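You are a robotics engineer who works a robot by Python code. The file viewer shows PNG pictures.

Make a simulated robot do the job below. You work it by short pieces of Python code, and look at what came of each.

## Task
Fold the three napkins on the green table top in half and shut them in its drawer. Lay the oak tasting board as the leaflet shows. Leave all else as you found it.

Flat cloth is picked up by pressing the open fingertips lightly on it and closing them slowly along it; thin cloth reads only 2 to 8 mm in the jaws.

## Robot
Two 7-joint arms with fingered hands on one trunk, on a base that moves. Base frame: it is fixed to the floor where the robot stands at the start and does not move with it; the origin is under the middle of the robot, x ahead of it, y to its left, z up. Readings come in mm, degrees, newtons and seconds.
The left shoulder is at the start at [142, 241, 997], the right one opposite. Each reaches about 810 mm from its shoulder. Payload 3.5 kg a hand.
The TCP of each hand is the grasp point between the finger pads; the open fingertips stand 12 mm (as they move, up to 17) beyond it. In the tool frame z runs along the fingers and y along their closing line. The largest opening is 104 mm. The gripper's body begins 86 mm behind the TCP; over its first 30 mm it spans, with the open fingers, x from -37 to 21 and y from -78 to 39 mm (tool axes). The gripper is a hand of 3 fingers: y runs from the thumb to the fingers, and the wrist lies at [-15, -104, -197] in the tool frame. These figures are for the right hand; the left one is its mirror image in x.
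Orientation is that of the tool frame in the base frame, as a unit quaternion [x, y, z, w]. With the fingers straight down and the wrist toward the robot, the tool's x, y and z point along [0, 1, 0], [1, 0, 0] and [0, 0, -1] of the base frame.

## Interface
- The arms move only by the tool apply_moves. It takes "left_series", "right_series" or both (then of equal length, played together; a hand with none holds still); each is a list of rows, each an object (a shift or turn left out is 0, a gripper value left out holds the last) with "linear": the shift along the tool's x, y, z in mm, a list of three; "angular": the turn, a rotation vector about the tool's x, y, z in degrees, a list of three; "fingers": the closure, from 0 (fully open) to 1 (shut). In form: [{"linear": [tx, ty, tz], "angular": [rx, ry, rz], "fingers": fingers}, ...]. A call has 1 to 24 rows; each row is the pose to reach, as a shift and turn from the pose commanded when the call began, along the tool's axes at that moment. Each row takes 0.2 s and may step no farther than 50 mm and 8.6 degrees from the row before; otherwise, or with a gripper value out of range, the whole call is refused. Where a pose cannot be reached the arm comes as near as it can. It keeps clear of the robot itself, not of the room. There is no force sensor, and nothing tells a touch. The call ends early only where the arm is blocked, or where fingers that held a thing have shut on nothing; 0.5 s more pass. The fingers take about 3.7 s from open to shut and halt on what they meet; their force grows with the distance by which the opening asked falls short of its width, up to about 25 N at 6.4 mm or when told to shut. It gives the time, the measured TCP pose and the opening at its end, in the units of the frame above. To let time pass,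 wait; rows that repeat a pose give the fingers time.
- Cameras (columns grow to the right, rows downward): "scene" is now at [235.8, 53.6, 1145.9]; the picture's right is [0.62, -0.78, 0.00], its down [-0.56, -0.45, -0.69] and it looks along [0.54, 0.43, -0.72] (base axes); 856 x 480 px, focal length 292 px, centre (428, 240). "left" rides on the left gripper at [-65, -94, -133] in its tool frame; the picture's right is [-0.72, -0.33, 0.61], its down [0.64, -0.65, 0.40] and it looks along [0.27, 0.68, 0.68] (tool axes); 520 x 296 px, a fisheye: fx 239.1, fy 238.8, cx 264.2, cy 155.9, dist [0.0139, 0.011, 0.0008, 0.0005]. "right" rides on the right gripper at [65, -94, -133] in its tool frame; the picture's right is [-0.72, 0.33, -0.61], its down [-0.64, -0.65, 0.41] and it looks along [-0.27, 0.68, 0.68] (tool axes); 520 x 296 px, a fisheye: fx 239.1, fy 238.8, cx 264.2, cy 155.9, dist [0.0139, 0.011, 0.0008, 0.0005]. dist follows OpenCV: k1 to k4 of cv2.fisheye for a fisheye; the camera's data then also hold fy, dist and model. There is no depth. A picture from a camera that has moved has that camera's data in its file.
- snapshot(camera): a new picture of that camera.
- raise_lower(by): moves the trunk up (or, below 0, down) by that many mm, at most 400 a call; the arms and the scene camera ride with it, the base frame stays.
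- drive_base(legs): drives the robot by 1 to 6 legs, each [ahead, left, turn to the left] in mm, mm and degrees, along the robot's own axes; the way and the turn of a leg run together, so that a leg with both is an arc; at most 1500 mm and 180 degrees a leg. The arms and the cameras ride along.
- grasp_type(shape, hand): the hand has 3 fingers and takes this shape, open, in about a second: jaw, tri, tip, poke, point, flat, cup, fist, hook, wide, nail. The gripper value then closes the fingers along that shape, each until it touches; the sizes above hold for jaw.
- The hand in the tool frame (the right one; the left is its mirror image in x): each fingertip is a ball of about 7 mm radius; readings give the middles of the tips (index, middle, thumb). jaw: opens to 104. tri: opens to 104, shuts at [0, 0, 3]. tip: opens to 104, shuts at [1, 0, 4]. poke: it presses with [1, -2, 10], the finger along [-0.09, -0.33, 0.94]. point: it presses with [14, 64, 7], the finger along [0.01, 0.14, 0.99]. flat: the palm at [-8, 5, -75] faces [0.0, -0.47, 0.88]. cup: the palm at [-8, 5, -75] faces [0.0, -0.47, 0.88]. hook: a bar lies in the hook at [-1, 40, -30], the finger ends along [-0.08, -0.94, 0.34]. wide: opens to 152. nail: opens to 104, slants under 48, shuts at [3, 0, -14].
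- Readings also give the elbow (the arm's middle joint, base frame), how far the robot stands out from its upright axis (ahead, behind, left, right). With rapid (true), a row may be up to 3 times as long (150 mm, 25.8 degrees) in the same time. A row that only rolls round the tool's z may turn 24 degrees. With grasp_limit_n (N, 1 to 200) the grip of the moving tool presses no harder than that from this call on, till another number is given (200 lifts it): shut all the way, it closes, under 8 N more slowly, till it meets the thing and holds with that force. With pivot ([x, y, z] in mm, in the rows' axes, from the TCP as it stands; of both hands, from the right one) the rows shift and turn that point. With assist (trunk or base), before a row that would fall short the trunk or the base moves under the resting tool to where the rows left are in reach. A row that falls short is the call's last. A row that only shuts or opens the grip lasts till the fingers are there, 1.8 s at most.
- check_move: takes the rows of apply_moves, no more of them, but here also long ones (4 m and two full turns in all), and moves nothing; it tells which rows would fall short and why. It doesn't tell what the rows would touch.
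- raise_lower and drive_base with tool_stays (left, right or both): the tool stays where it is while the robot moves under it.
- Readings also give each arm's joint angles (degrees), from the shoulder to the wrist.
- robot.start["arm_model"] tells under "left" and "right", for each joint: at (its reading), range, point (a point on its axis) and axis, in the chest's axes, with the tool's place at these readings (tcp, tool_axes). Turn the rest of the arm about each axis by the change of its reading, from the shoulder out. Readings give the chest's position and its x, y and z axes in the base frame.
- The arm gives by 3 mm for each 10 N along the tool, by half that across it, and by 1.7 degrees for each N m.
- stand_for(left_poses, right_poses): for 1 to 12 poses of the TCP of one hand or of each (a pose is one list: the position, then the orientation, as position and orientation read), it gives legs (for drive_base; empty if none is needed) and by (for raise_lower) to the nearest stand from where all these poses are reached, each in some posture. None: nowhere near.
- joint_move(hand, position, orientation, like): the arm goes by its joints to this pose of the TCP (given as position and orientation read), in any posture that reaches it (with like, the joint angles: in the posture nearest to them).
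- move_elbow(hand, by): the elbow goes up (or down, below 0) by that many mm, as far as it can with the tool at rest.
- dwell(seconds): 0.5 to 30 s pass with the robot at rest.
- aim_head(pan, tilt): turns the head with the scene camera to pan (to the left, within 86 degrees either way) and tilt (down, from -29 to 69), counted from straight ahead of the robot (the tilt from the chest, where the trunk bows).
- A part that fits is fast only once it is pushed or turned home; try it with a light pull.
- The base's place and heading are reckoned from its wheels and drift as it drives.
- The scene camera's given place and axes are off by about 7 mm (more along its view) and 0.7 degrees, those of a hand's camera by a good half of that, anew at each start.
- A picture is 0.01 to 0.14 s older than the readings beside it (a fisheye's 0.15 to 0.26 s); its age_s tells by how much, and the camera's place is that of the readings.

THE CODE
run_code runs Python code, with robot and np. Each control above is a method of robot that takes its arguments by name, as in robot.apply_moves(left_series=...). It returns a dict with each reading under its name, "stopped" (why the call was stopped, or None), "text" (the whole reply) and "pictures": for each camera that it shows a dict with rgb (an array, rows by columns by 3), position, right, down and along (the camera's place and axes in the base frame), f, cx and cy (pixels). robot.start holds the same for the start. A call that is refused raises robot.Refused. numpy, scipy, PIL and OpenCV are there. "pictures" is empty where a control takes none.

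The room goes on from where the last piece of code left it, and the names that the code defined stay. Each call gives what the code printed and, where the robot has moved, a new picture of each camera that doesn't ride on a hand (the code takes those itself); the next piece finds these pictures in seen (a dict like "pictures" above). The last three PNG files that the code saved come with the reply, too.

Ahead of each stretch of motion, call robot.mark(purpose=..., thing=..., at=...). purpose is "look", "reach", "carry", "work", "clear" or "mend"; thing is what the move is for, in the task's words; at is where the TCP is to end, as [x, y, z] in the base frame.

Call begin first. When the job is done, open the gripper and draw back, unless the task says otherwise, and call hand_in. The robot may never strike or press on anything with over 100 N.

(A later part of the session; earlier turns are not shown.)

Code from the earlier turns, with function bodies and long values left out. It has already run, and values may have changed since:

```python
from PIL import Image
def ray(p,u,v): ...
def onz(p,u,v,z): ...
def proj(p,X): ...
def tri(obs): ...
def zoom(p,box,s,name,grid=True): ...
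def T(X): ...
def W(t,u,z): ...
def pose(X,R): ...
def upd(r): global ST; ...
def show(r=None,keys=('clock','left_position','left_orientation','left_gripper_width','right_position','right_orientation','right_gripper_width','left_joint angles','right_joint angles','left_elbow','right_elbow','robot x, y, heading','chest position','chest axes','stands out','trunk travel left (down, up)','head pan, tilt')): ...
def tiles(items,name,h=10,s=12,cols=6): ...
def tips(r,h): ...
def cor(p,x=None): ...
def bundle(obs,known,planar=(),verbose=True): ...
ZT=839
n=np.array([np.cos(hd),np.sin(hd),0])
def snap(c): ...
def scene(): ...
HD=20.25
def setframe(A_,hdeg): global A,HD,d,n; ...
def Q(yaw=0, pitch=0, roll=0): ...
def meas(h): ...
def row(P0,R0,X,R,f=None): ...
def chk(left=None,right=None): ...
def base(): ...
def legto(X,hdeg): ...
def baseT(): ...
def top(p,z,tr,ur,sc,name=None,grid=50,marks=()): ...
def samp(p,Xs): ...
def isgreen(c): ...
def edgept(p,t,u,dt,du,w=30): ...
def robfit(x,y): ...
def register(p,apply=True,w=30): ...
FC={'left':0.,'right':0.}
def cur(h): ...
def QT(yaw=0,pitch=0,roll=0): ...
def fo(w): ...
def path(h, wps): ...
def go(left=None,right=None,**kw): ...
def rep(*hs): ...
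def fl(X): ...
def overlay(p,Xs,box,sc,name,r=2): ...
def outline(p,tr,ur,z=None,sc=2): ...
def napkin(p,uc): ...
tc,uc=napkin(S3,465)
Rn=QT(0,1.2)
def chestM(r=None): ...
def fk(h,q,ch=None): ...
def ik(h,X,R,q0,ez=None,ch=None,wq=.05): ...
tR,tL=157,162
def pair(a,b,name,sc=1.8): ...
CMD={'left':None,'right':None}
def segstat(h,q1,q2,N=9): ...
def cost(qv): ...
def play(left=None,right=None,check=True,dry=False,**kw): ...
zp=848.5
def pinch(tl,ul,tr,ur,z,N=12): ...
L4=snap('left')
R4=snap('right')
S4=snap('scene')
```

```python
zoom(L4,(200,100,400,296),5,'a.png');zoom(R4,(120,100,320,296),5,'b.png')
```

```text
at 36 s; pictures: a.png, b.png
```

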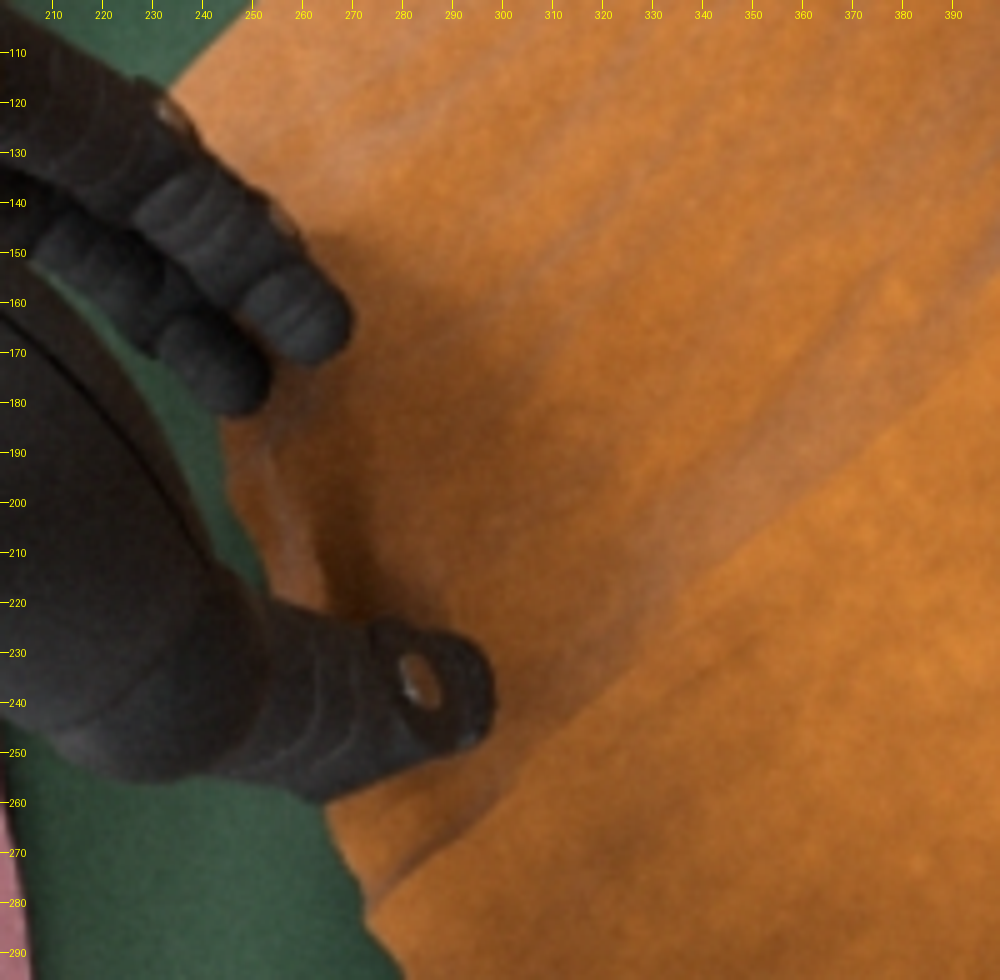

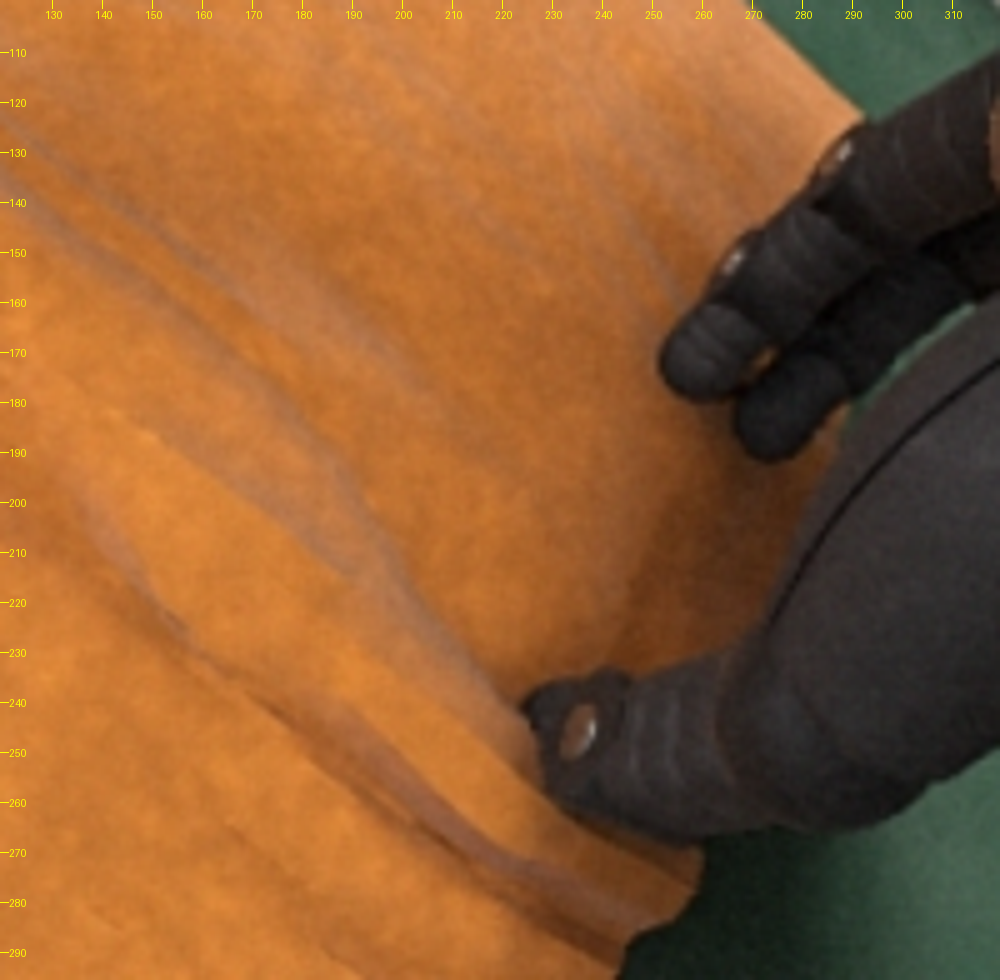

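```python
FC['left']=FC['right']=fo(48)
def pinch(tl,ul,zl,tr,ur,zr,N=10,to=1.0,extra=3):
    f0=FC['left']
    fs=list(np.linspace(f0,to,N+1)[1:])+[to]*extra
    try: play(left=[(W(tl,ul,zl),Rn,f) for f in fs],right=[(W(tr,ur,zr),Rn,f) for f in fs],check=False)
    except Exception as e: print('EXC',e);rep()
pinch(tL,uc+105,851.9,tR,uc-105,851.6)
L4=snap('left');R4=snap('right');S4=snap('scene');pair(L4,R4,'a.png')
top(S4,ZT+1.5,(-20,340),(280,650),2.5,'b.png')
```

```text
left T [162.2 570.4 851.8] w 3.8 err [ 0.2 -0.4 -0.1] [-0.4 -0.   0.1] q [73.0, 2.5, -65.5, 39.1, 32.3, -53.5, 42.3] elb [-191.5  716.7 1088. ] tips [[-4.6, 8.5, 3.7], [11.7, 7.0, 2.9], [1.4, -2.0, 0.9]]
right T [157.1 361.5 851.7] w 1.3 err [0.1 0.8 0.1] [-0.3  0.1 -0.3] q [71.6, 10.9, -66.3, 48.0, 35.3, -54.4, 40.9] elb [-198.2  216.8 1081. ] tips [[7.2, 5.1, 3.0], [-10.2, 6.3, 3.5], [-1.5, -2.5, 1.3]]
t 46.0 chest z 1204.4
at 47 s; pictures: scene, a.png, b.png
```

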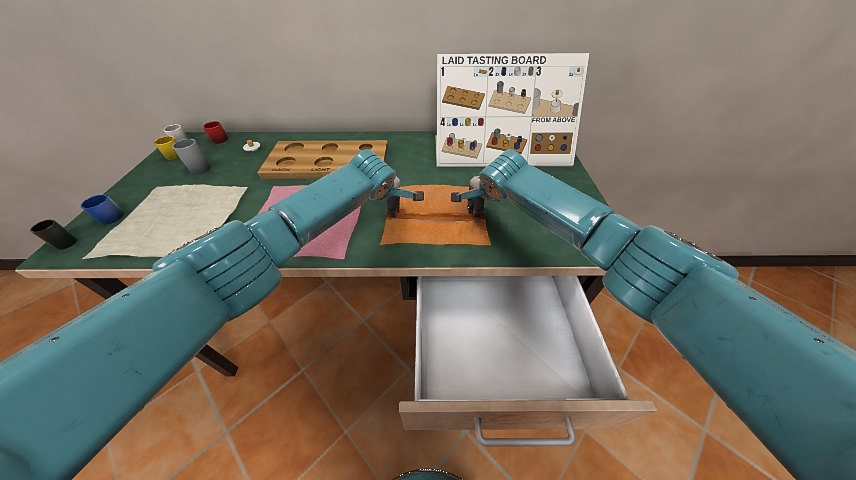

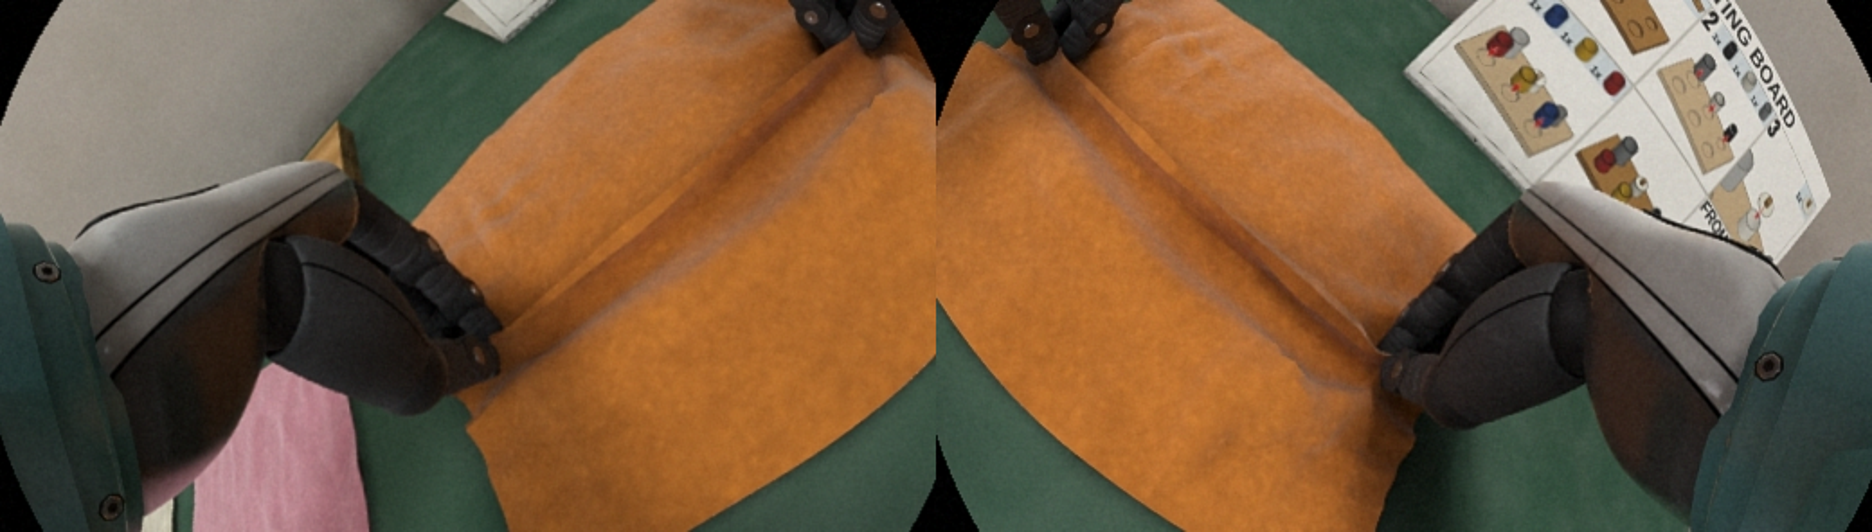

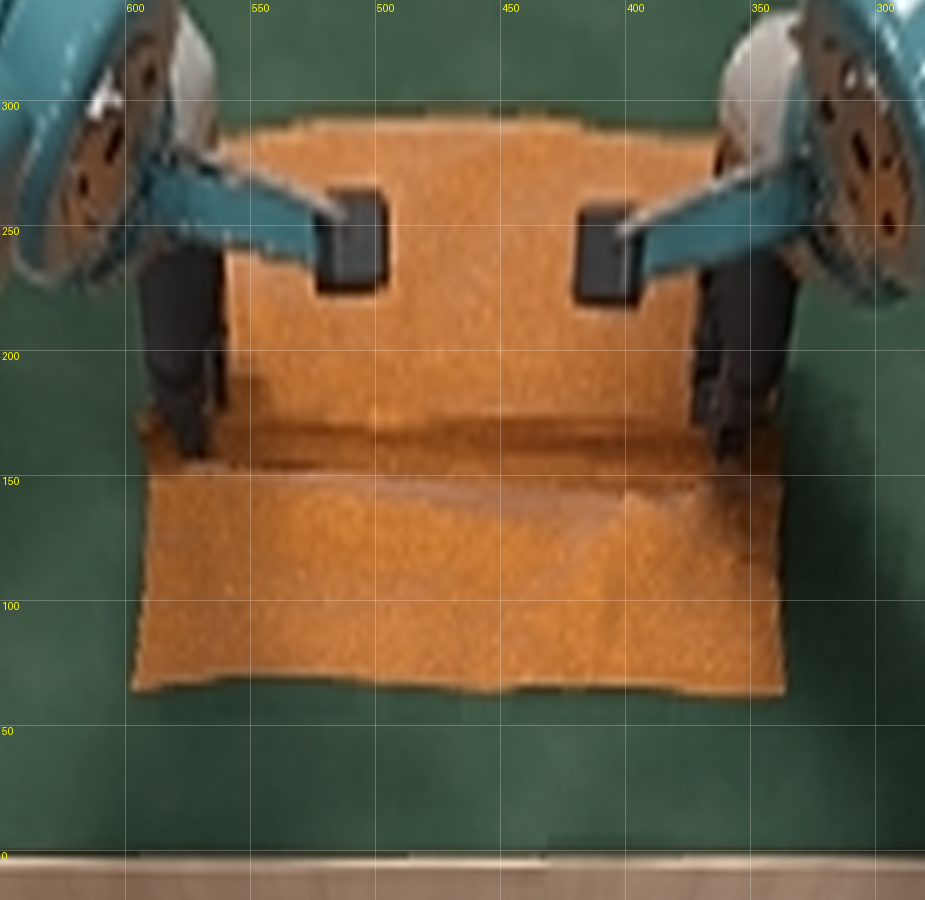

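```python
zoom(L4,(220,140,340,260),7,'a.png');zoom(R4,(190,140,310,260),7,'b.png')
I=Image.new('RGB',(1680,840));I.paste(Image.open('a.png'),(0,0));I.paste(Image.open('b.png'),(840,0));I.save('a.png')
zoom(L4,(400,0,520,80),7,'b.png');zoom(R4,(0,0,120,80),7,'c.png')
I=Image.new('RGB',(1680,560));I.paste(Image.open('b.png'),(0,0));I.paste(Image.open('c.png'),(840,0));I.save('b.png')
import os;os.remove('c.png')
```

```text
at 47 s; pictures: a.png, b.png
```

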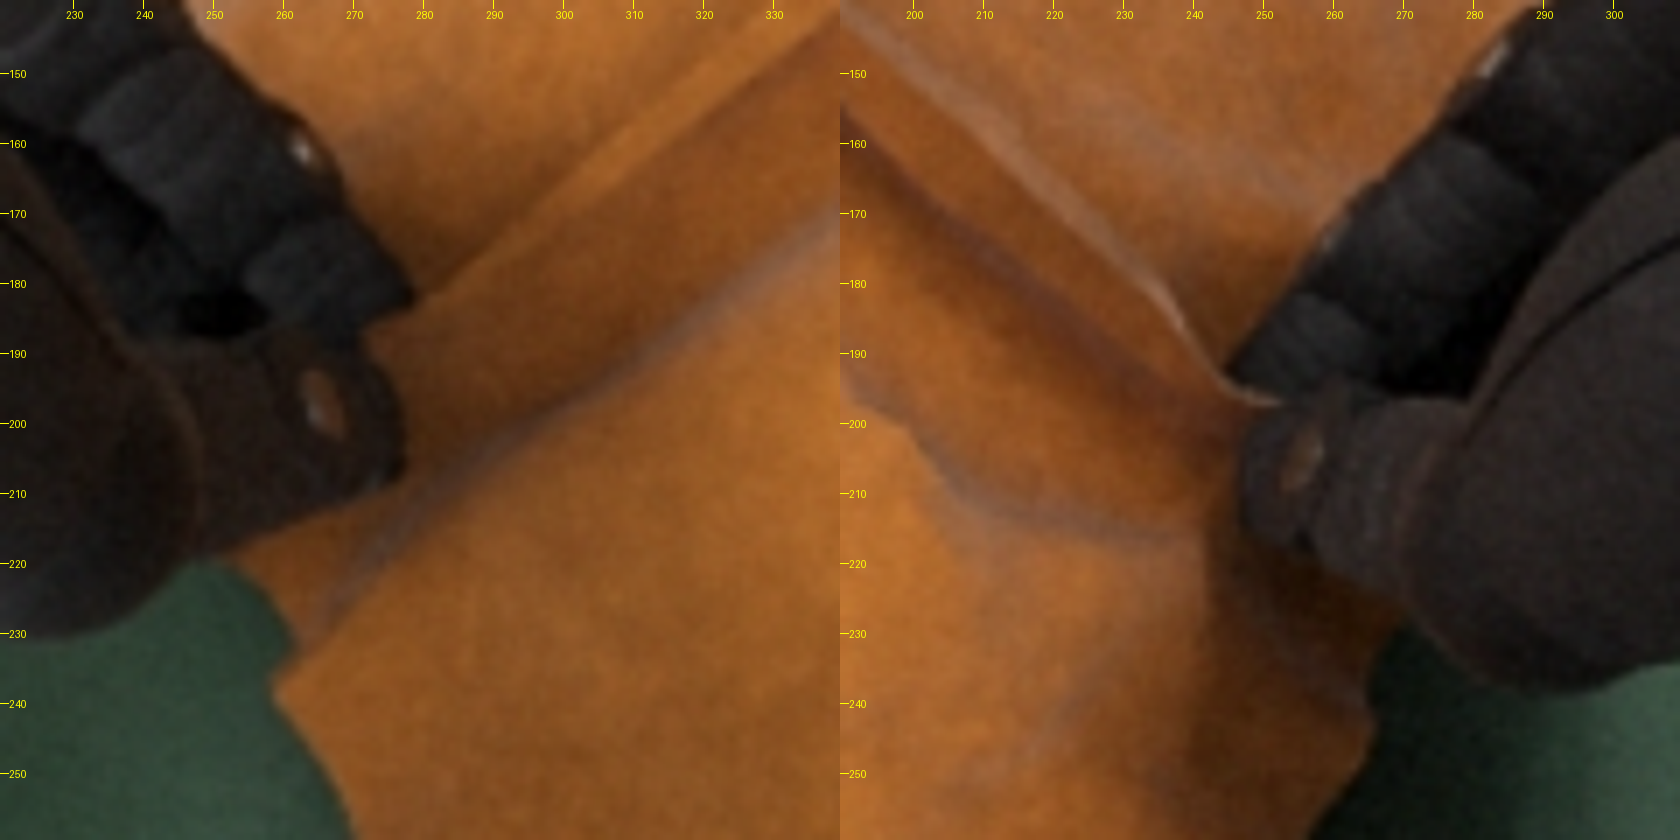

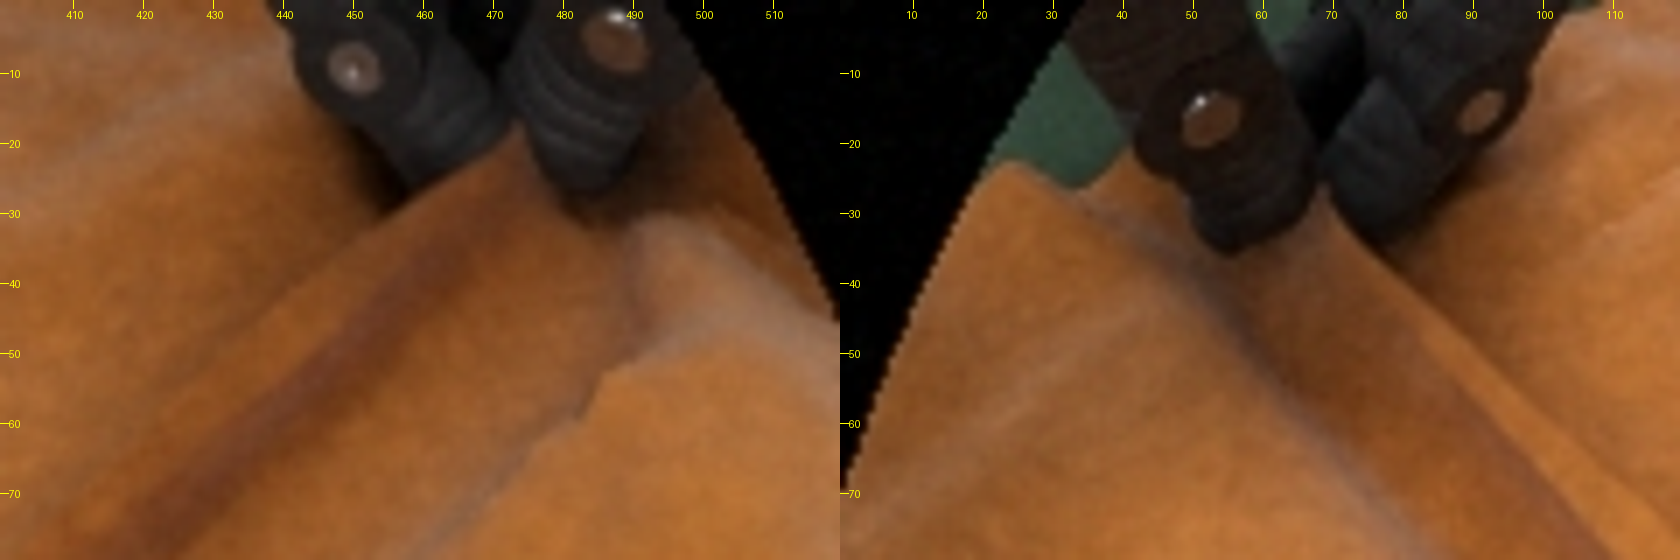

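```python
robot.mark(purpose="work",thing="the orange napkin: fold it in half by lifting its middle line",at=fl(W(120,uc,1000)))
go(left=[(W(tL,uc+105,875),Rn,None,4),(W(140,uc+106,1000),Rn,None,10)],right=[(W(tR,uc-105,875),Rn,None,4),(W(138,uc-106,1000),Rn,None,10)])
L5=snap('left');R5=snap('right');S5=snap('scene');pair(L5,R5,'a.png')
zoom(S5,(340,100,530,280),5,'b.png')
```

```text
left T [138.9 570.1 998.8] w 2.7 err [-1.1 -1.7 -1.2] [-0.3 -0.2  0.3] q [81.5, 11.3, -61.2, 64.3, 37.1, -77.3, 45.0] elb [-179.1  763.3 1133. ] tips [[-4.2, 9.0, 3.5], [10.9, 7.6, 1.2], [2.1, -2.3, 1.0]]
right T [137.9 360.9 999.3] w 1.1 err [-0.1  1.1 -0.7] [-0.3  0.1 -0.3] q [81.4, 18.2, -62.0, 68.5, 41.0, -75.9, 42.7] elb [-187.6  178.  1134. ] tips [[6.7, 4.8, 3.1], [-10.6, 6.8, 3.6], [-1.0, -0.9, 0.4]]
t 50.1 chest z 1204.8
at 51 s; pictures: scene, a.png, b.png
```

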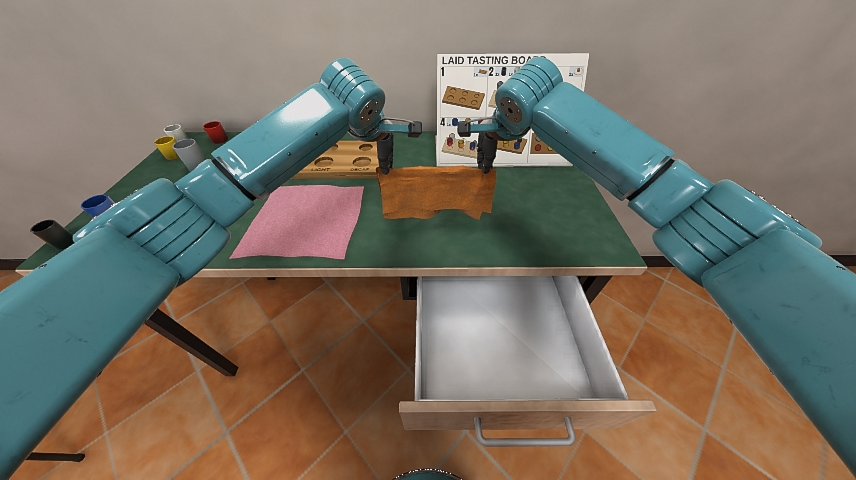

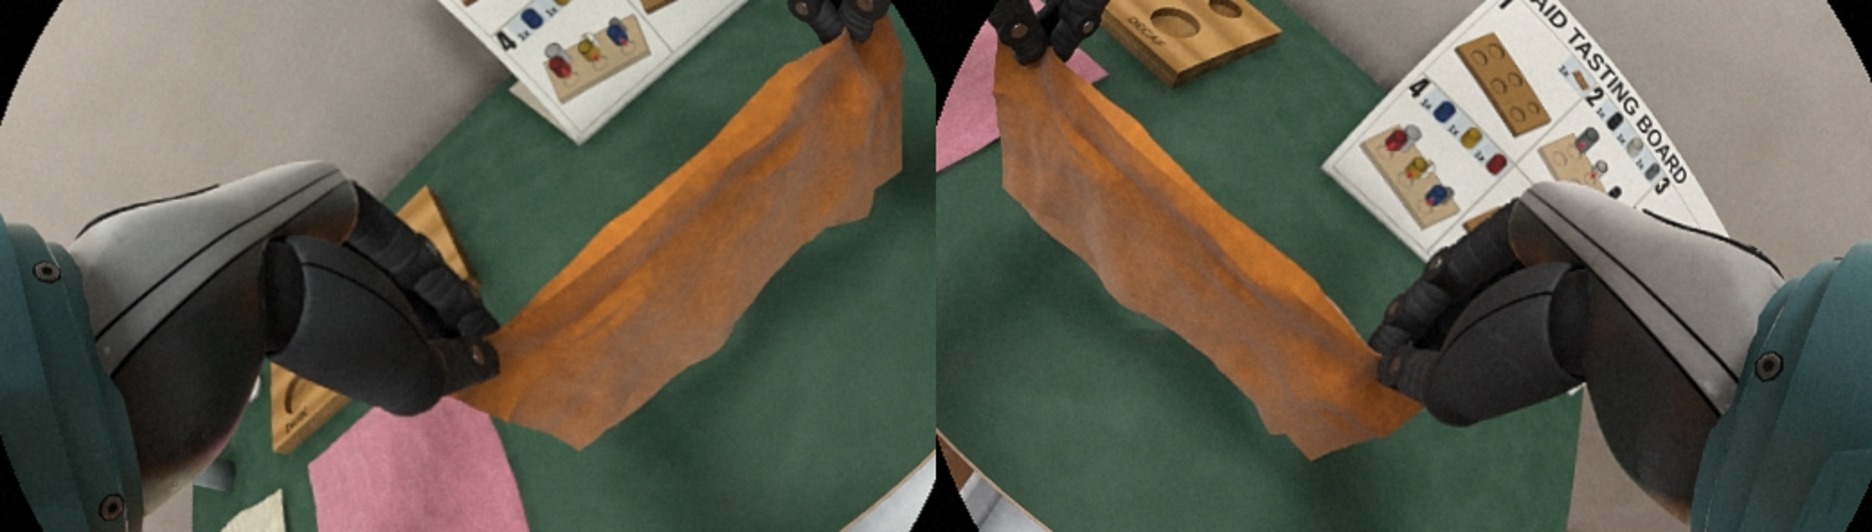

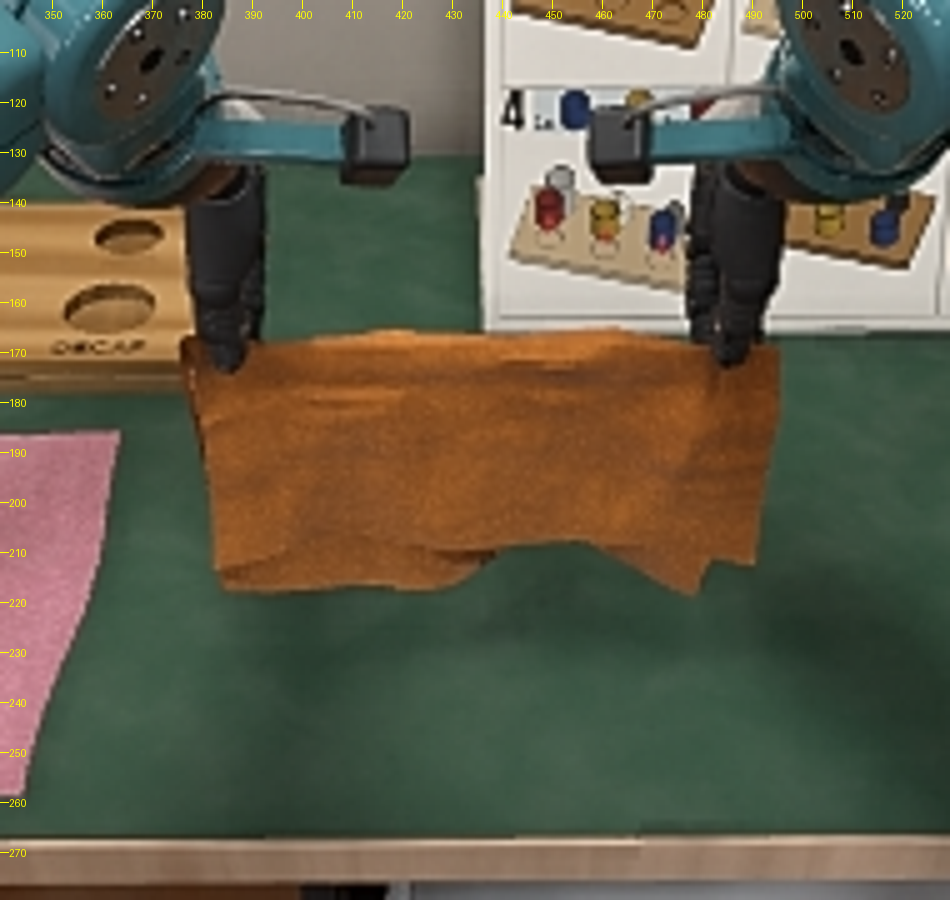

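```python
X,e=tri([(S5,382.5,213.5),(L5,322,250),(R5,37,104)]);print('near L corner',T(X),e)
X,e=tri([(S5,490.5,212.5),(L5,500.5,94),(R5,247,243)]);print('near R corner',T(X),e)
X,e=tri([(S5,478.5,218.5),(L5,481,120),(R5,209,256)]);print('near R flute',T(X),e)
def ont(p,u,v,t):
    r=ray(p,u,v);o=p['position'];k=(t-T(o)[0])/(r@n);return o+k*r
for t in (125,135,145,155): print(t,[T(ont(S5,*uv,t)) for uv in [(385,218),(410,217),(425,218),(410,207),(450,208)]])
zoom(S5,(370,190,500,225),13,'a.png')
```

```text
near L corner [124.1 591.  884. ] [array([-0.1,  0. ]), array([ 0. , -0.8]), array([-0.6,  0.3])]
near R corner [136.2 321.2 887.6] [array([ 4.8, -4. ]), array([ -5.5, -13.9]), array([-24.6,   6.9])]
near R flute [127.5 348.  863.8] [array([ 4.8, -0.2]), array([ 5.6, -8.4]), array([-16.8,  -9.9])]
125 [array([125. , 586.6, 868.5]), array([125. , 526.1, 871.4]), array([125. , 489.9, 867.9]), array([125. , 524.6, 903.3]), array([125. , 431.2, 899.7])]
135 [array([135. , 588.5, 859. ]), array([135. , 526.8, 862. ]), array([135. , 490. , 858.4]), array([135. , 525.4, 894.5]), array([135. , 430.2, 890.8])]
145 [array([145. , 590.5, 849.4]), array([145. , 527.6, 852.5]), array([145. , 490.1, 848.8]), array([145. , 526.1, 885.7]), array([145. , 429.1, 881.9])]
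155 [array([155. , 592.5, 839.9]), array([155. , 528.4, 843.1]), array([155. , 490.2, 839.3]), array([155. , 526.9, 876.9]), array([155., 428., 873.])]
at 51 s; pictures: a.png
```

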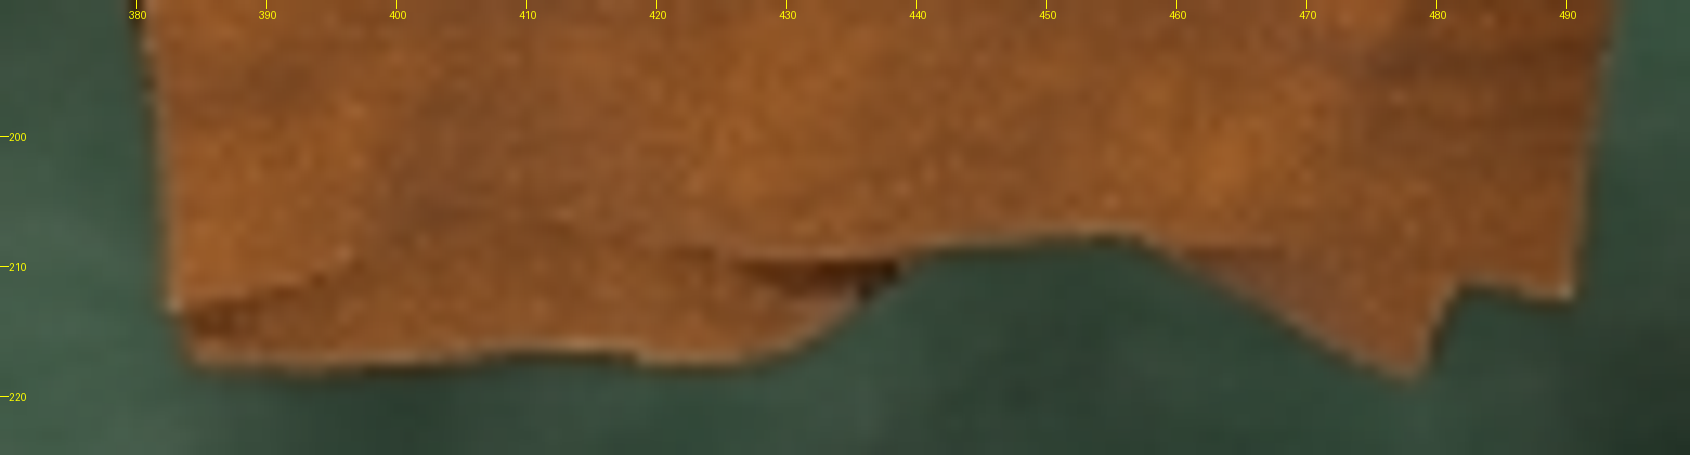

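```python
def drive(t,u,h=0,**kw):
    old=base();leg=legto(W(t,u,0),HD+h);upd(robot.drive_base(legs=[leg],**kw));CMD['left']=CMD['right']=None
    print('leg',np.round(leg,1),'base',baseT())
robot.mark(purpose="carry",thing="the orange napkin, into the drawer",at=fl(W(-75,317,696)))
drive(-650,335)
S6=snap('scene');register(S6);rep()
```

```text
leg [-110.7 -156.     0.2] base [-648.3  340.8   -0.4]
reg: dt 1.9 dH 0.17 n 93/93 du 4.1 [ 5.5 -2. ] 34 21
reg: dt -0.0 dH -0.00 n 93/93 du 0.1 [ 1.5 -6.1] 34 20
base [-649.2  338.5   -0.5]
left T [ 29.8 415.9 999.6] w 2.5  q [81.6, 11.2, -61.2, 64.1, 37.1, -77.2, 44.9] elb [-288.1  609.8 1134. ] tips [[-4.2, 9.0, 3.5], [10.9, 7.6, 1.2], [2.1, -2.3, 1.0]]
right T [ 27.9 206.7 999.9] w 1.1  q [81.4, 18.2, -61.9, 68.5, 41.0, -75.9, 42.7] elb [-298.3   24.5 1134. ] tips [[6.7, 4.8, 3.1], [-10.6, 6.8, 3.6], [-1.0, -0.9, 0.4]]
t 52.7 chest z 1204.9
at 53 s; pictures: scene
```

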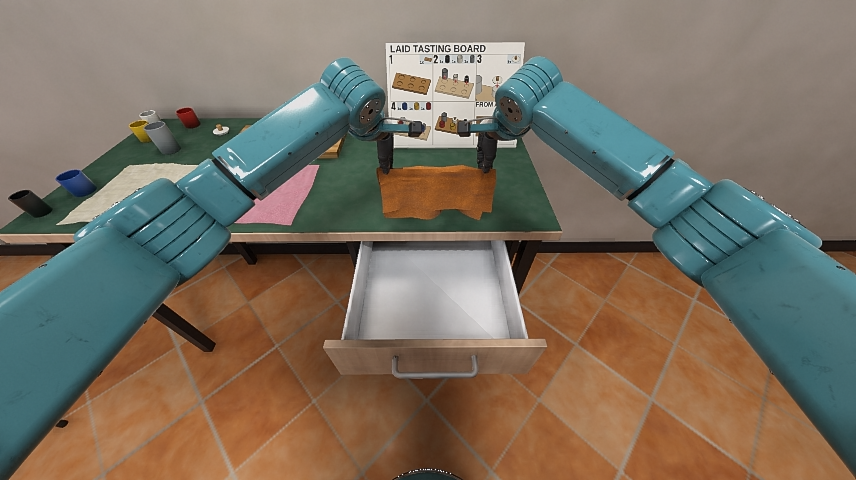

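```python
zoom(S6,(315,225,560,385),6,'a.png')
frame_hist=[]
for z in (655,665,675,685): print(z,[T(onz(S6,*uv,z)) for uv in [(369.5,260),(358.5,330),(496,260),(508.5,330)]])
L6=snap('left');R6=snap('right');pair(L6,R6,'b.png')
```

```text
655 [array([ 55.3, 507. , 655. ]), array([-169.7,  506.5,  655. ]), array([ 52.3, 121.6, 655. ]), array([-172.6,  126.8,  655. ])]
665 [array([ 47.4, 504.6, 665. ]), array([-174.4,  504. ,  665. ]), array([ 44.5, 124.6, 665. ]), array([-177.3,  129.7,  665. ])]
675 [array([ 39.5, 502.1, 675. ]), array([-179.1,  501.5,  675. ]), array([ 36.6, 127.6, 675. ]), array([-181.9,  132.6,  675. ])]
685 [array([ 31.6, 499.6, 685. ]), array([-183.7,  499.1,  685. ]), array([ 28.8, 130.6, 685. ]), array([-186.5,  135.6,  685. ])]
at 54 s; pictures: a.png, b.png
```

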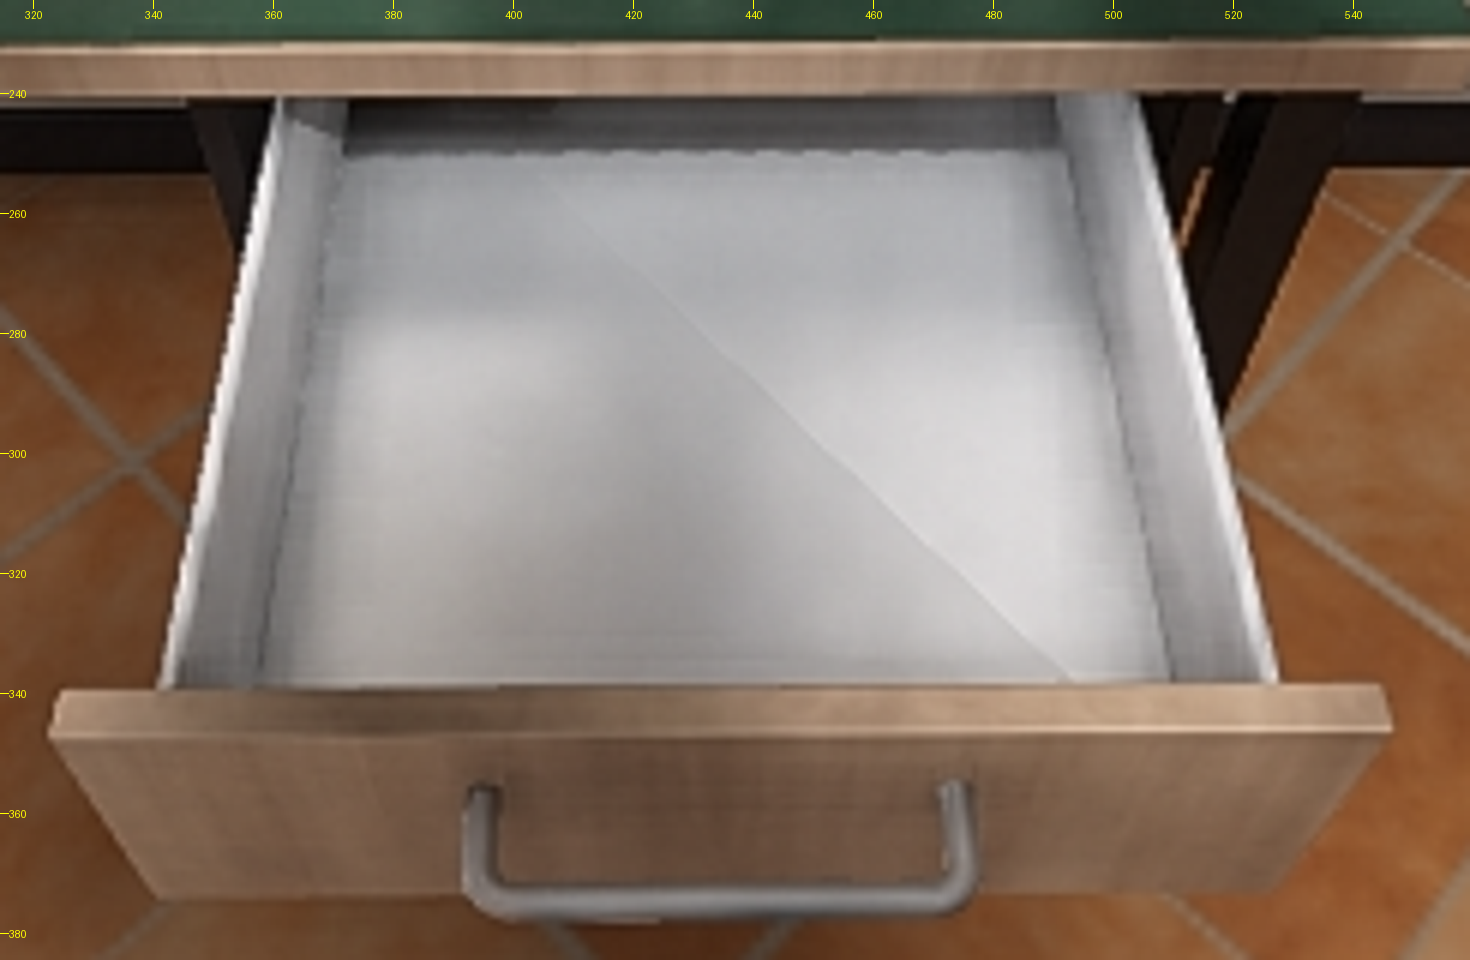

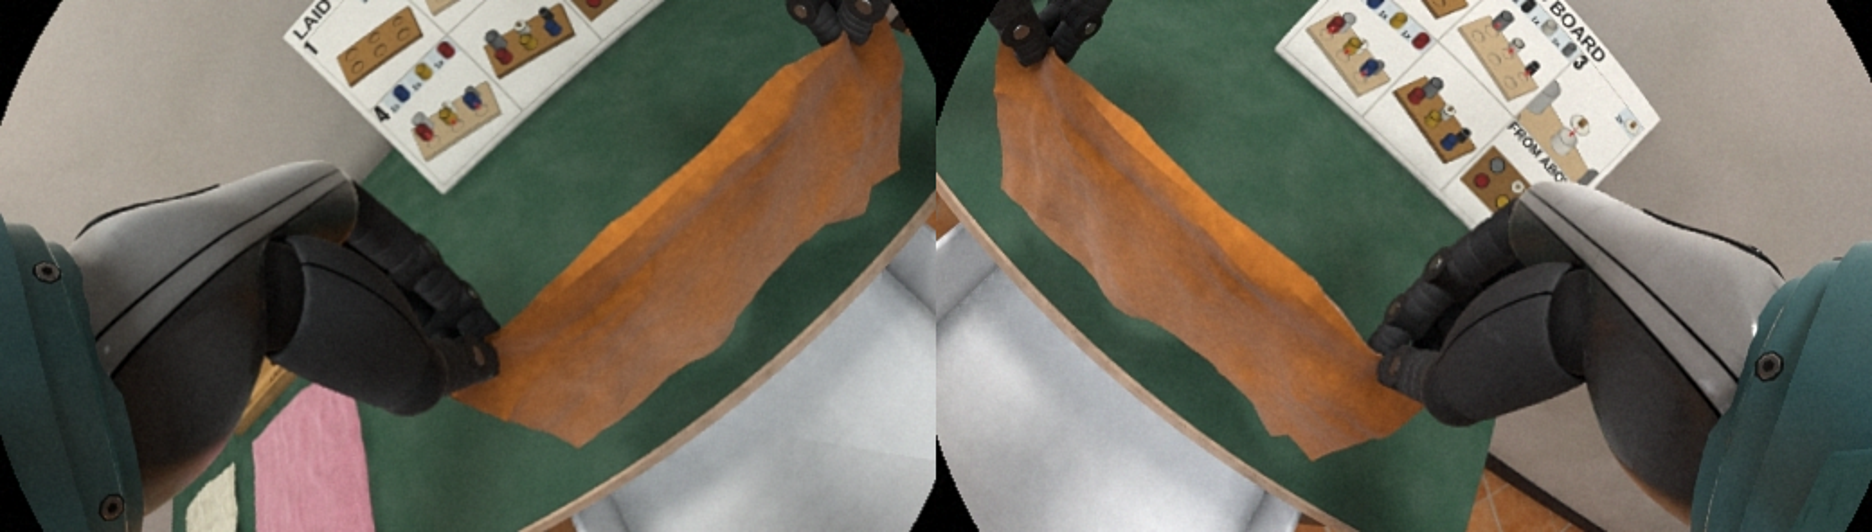

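```python
UD=316;SP=104.6
def both(t,z,pitch=1.2,u=None,f=None,m=5,sp=None,dt=0):
    u=UD if u is None else u;sp=SP if sp is None else sp
    return (W(t+dt,u+sp,z),QT(0,pitch),f,m),(W(t-dt,u-sp,z),QT(0,pitch),f,m)
def go2(ws,**kw): return go(left=[w[0] for w in ws],right=[w[1] for w in ws],**kw)
go2([both(-100,985,0,m=7),both(-190,900,-5,m=6),both(-195,845,-8,m=5)])
L6=snap('left');R6=snap('right');S6=snap('scene');pair(L6,R6,'b.png');zoom(S6,(315,225,560,385),6,'a.png')
```

```text
left T [-195.   419.8  844.7] w 2.3 err [-0.  -0.8 -0.3] [-0.1 -0.3  0.3] q [55.0, 28.6, -70.3, 112.3, 26.9, -90.9, 71.5] elb [-369.5  696.4 1022. ] tips [[-4.2, 9.0, 3.5], [11.6, 7.5, 1.8], [2.1, -2.3, 1.0]]
right T [-194.7  211.8  845.1] w 0.9 err [0.3 0.4 0.1] [-0.1 -0.2  0.1] q [55.5, 35.4, -70.3, 114.9, 29.5, -87.5, 69.9] elb [-384.4  -58.2 1035. ] tips [[6.7, 4.8, 3.1], [-10.4, 7.5, 4.3], [-1.7, -0.9, 1.1]]
t 58.3 chest z 1204.9
at 58 s; pictures: scene, b.png, a.png
```

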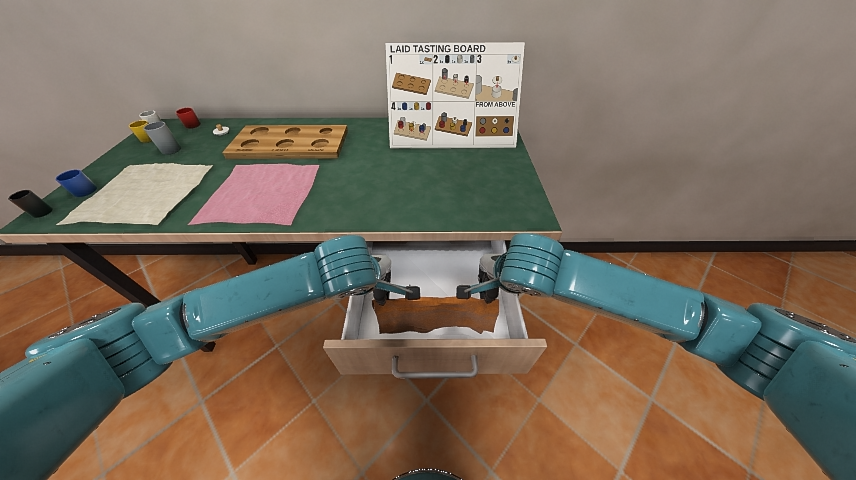

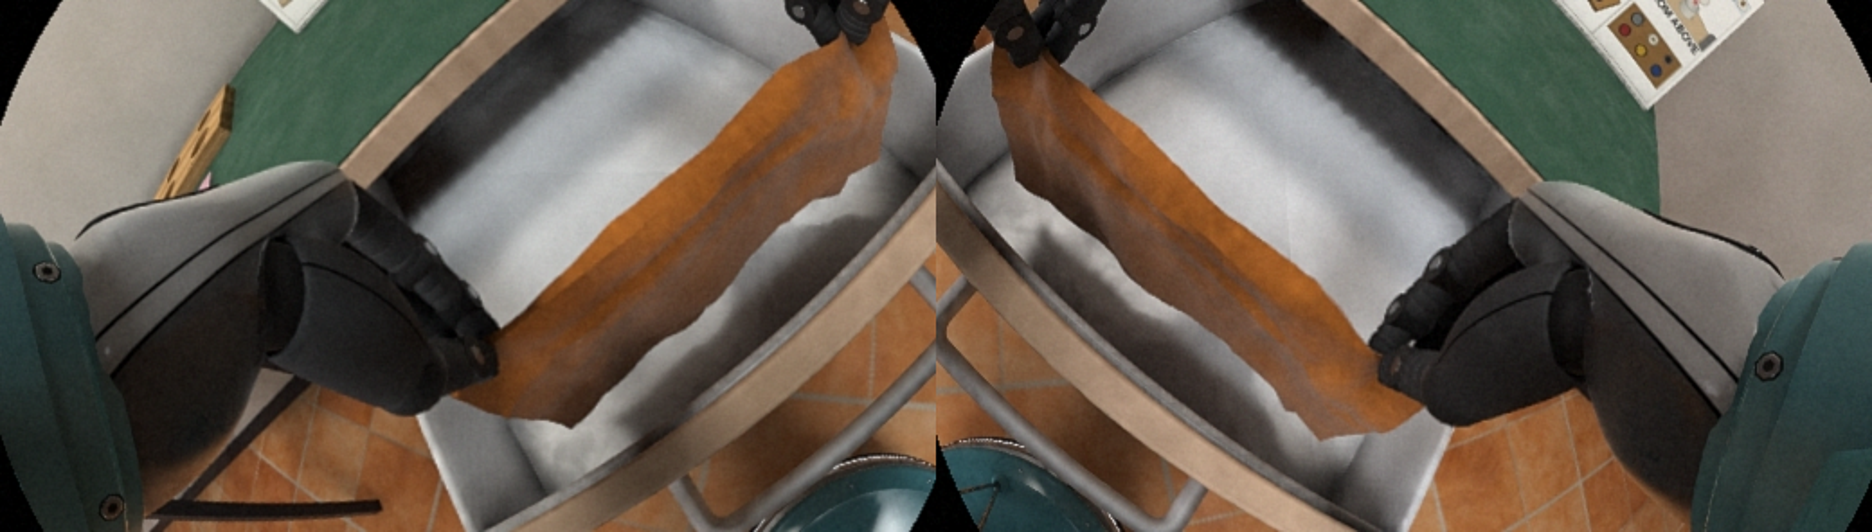

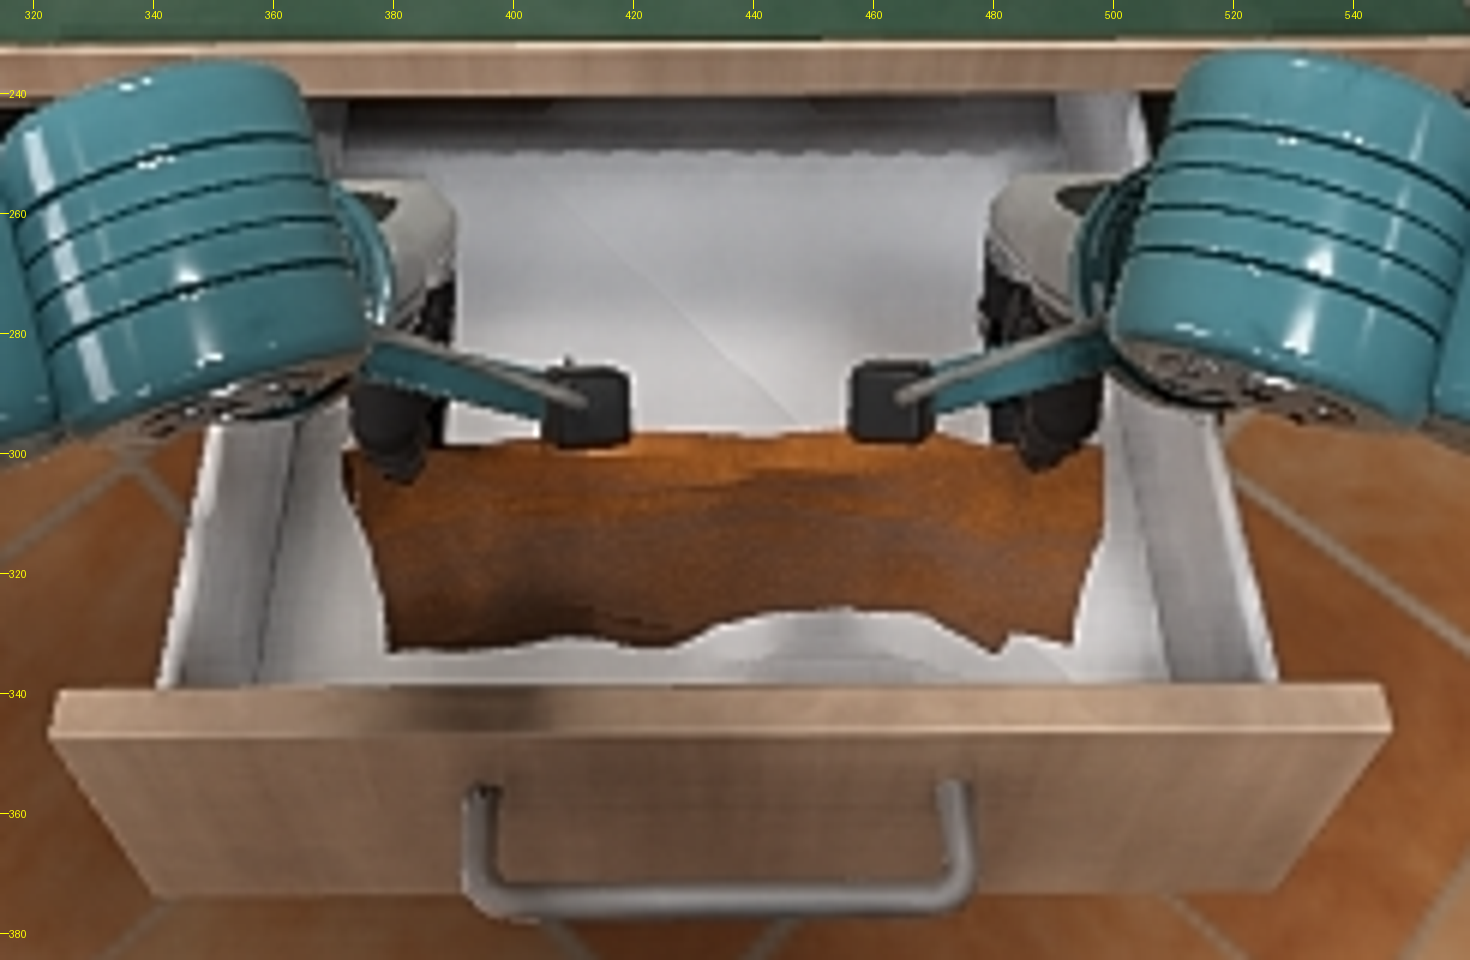

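```python
def side(names,out):
    Is=[Image.open(x) for x in names];I=Image.new('RGB',(sum(i.width for i in Is),max(i.height for i in Is)));x=0
    for i in Is: I.paste(i,(x,0));x+=i.width
    for nme in names:
        if nme!=out: os.remove(nme)
    I.save(out)
for z,nm in ((675,'a.png'),):
    Xs=[W(t,u,z) for u in (133,501) for t in range(-240,80,20)]
    overlay(L6,Xs,(230,0,520,296),3,'t1.png',1);overlay(R6,Xs,(0,0,290,296),3,'t2.png',1);side(['t1.png','t2.png'],nm)
```

```text
at 58 s; pictures: a.png
```

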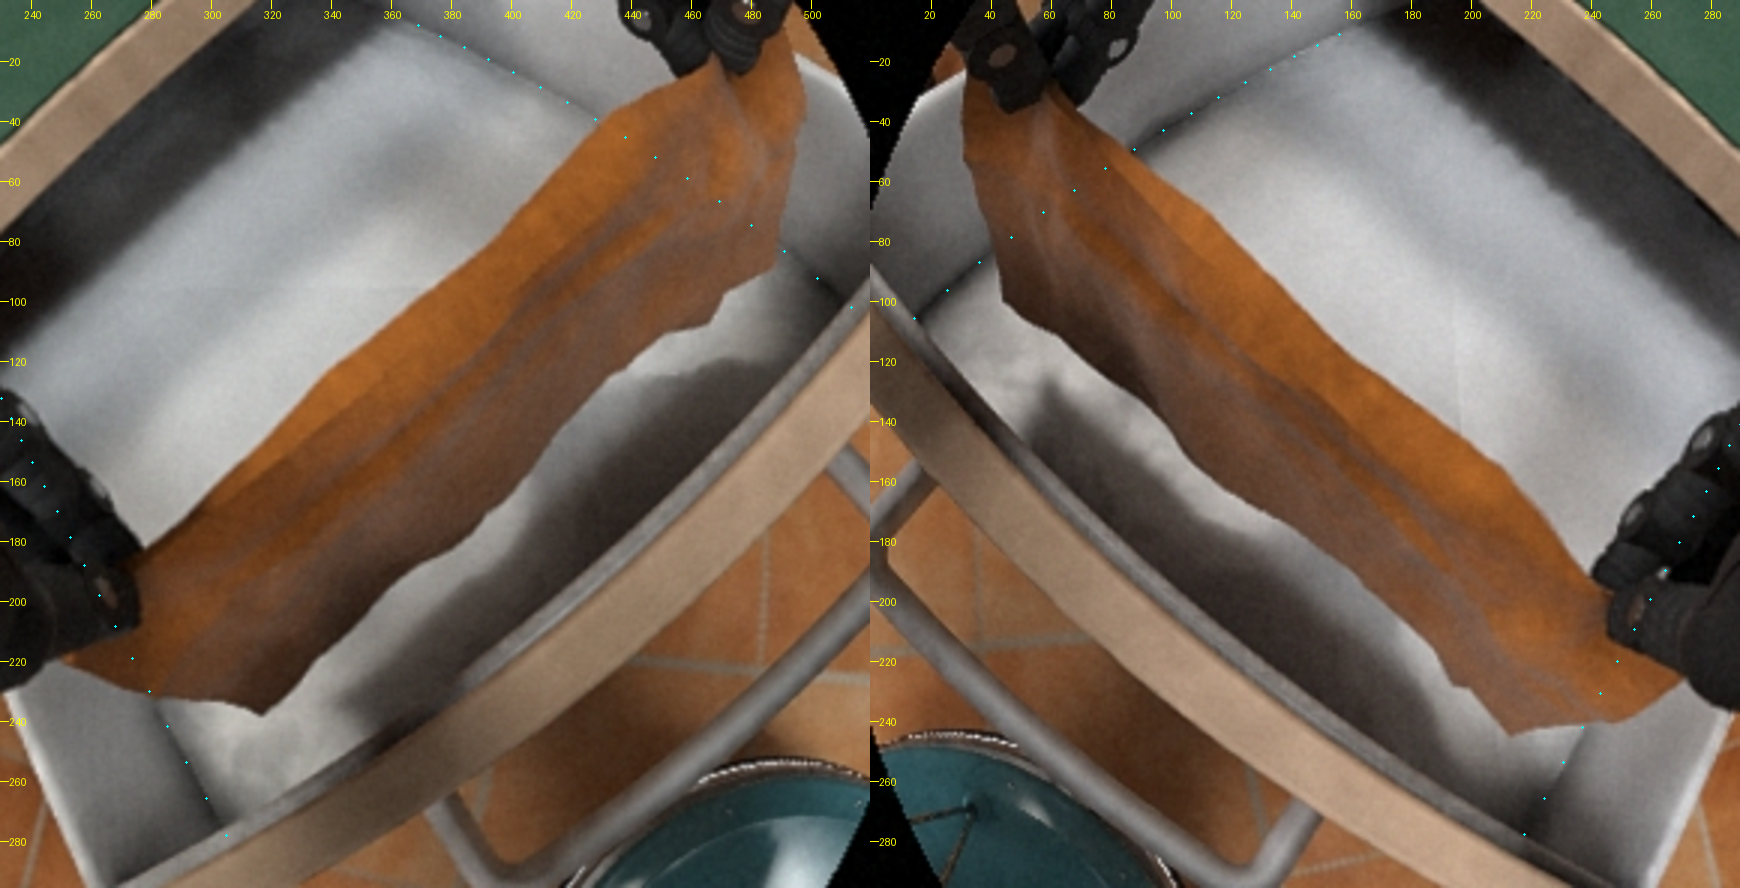

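```python
ZF=674
go2([both(-188,816,-10,m=3),both(-160,797,-10,m=4)])
L6=snap('left');R6=snap('right');S6=snap('scene');pair(L6,R6,'b.png');zoom(S6,(345,255,530,350),8,'a.png')
```

```text
left T [-160.4  419.5  796.7] w 2.3 err [-0.4 -1.1 -0.3] [-0.   0.   0.2] q [54.0, 25.0, -70.7, 97.5, 26.9, -81.3, 66.2] elb [-367.4  678.8 1013. ] tips [[-3.6, 8.6, 4.3], [11.5, 5.6, 1.9], [2.4, -2.3, -1.0]]
right T [-160.8  211.8  797.1] w 0.9 err [-0.8  0.4  0.1] [-0.2  0.2  0.2] q [55.2, 31.7, -72.1, 100.4, 29.9, -77.7, 65.7] elb [-378.9  -40.  1027. ] tips [[6.7, 4.8, 3.1], [-10.4, 7.5, 4.3], [-1.7, -0.9, 1.1]]
t 60.3 chest z 1204.7
at 60 s; pictures: scene, b.png, a.png
```

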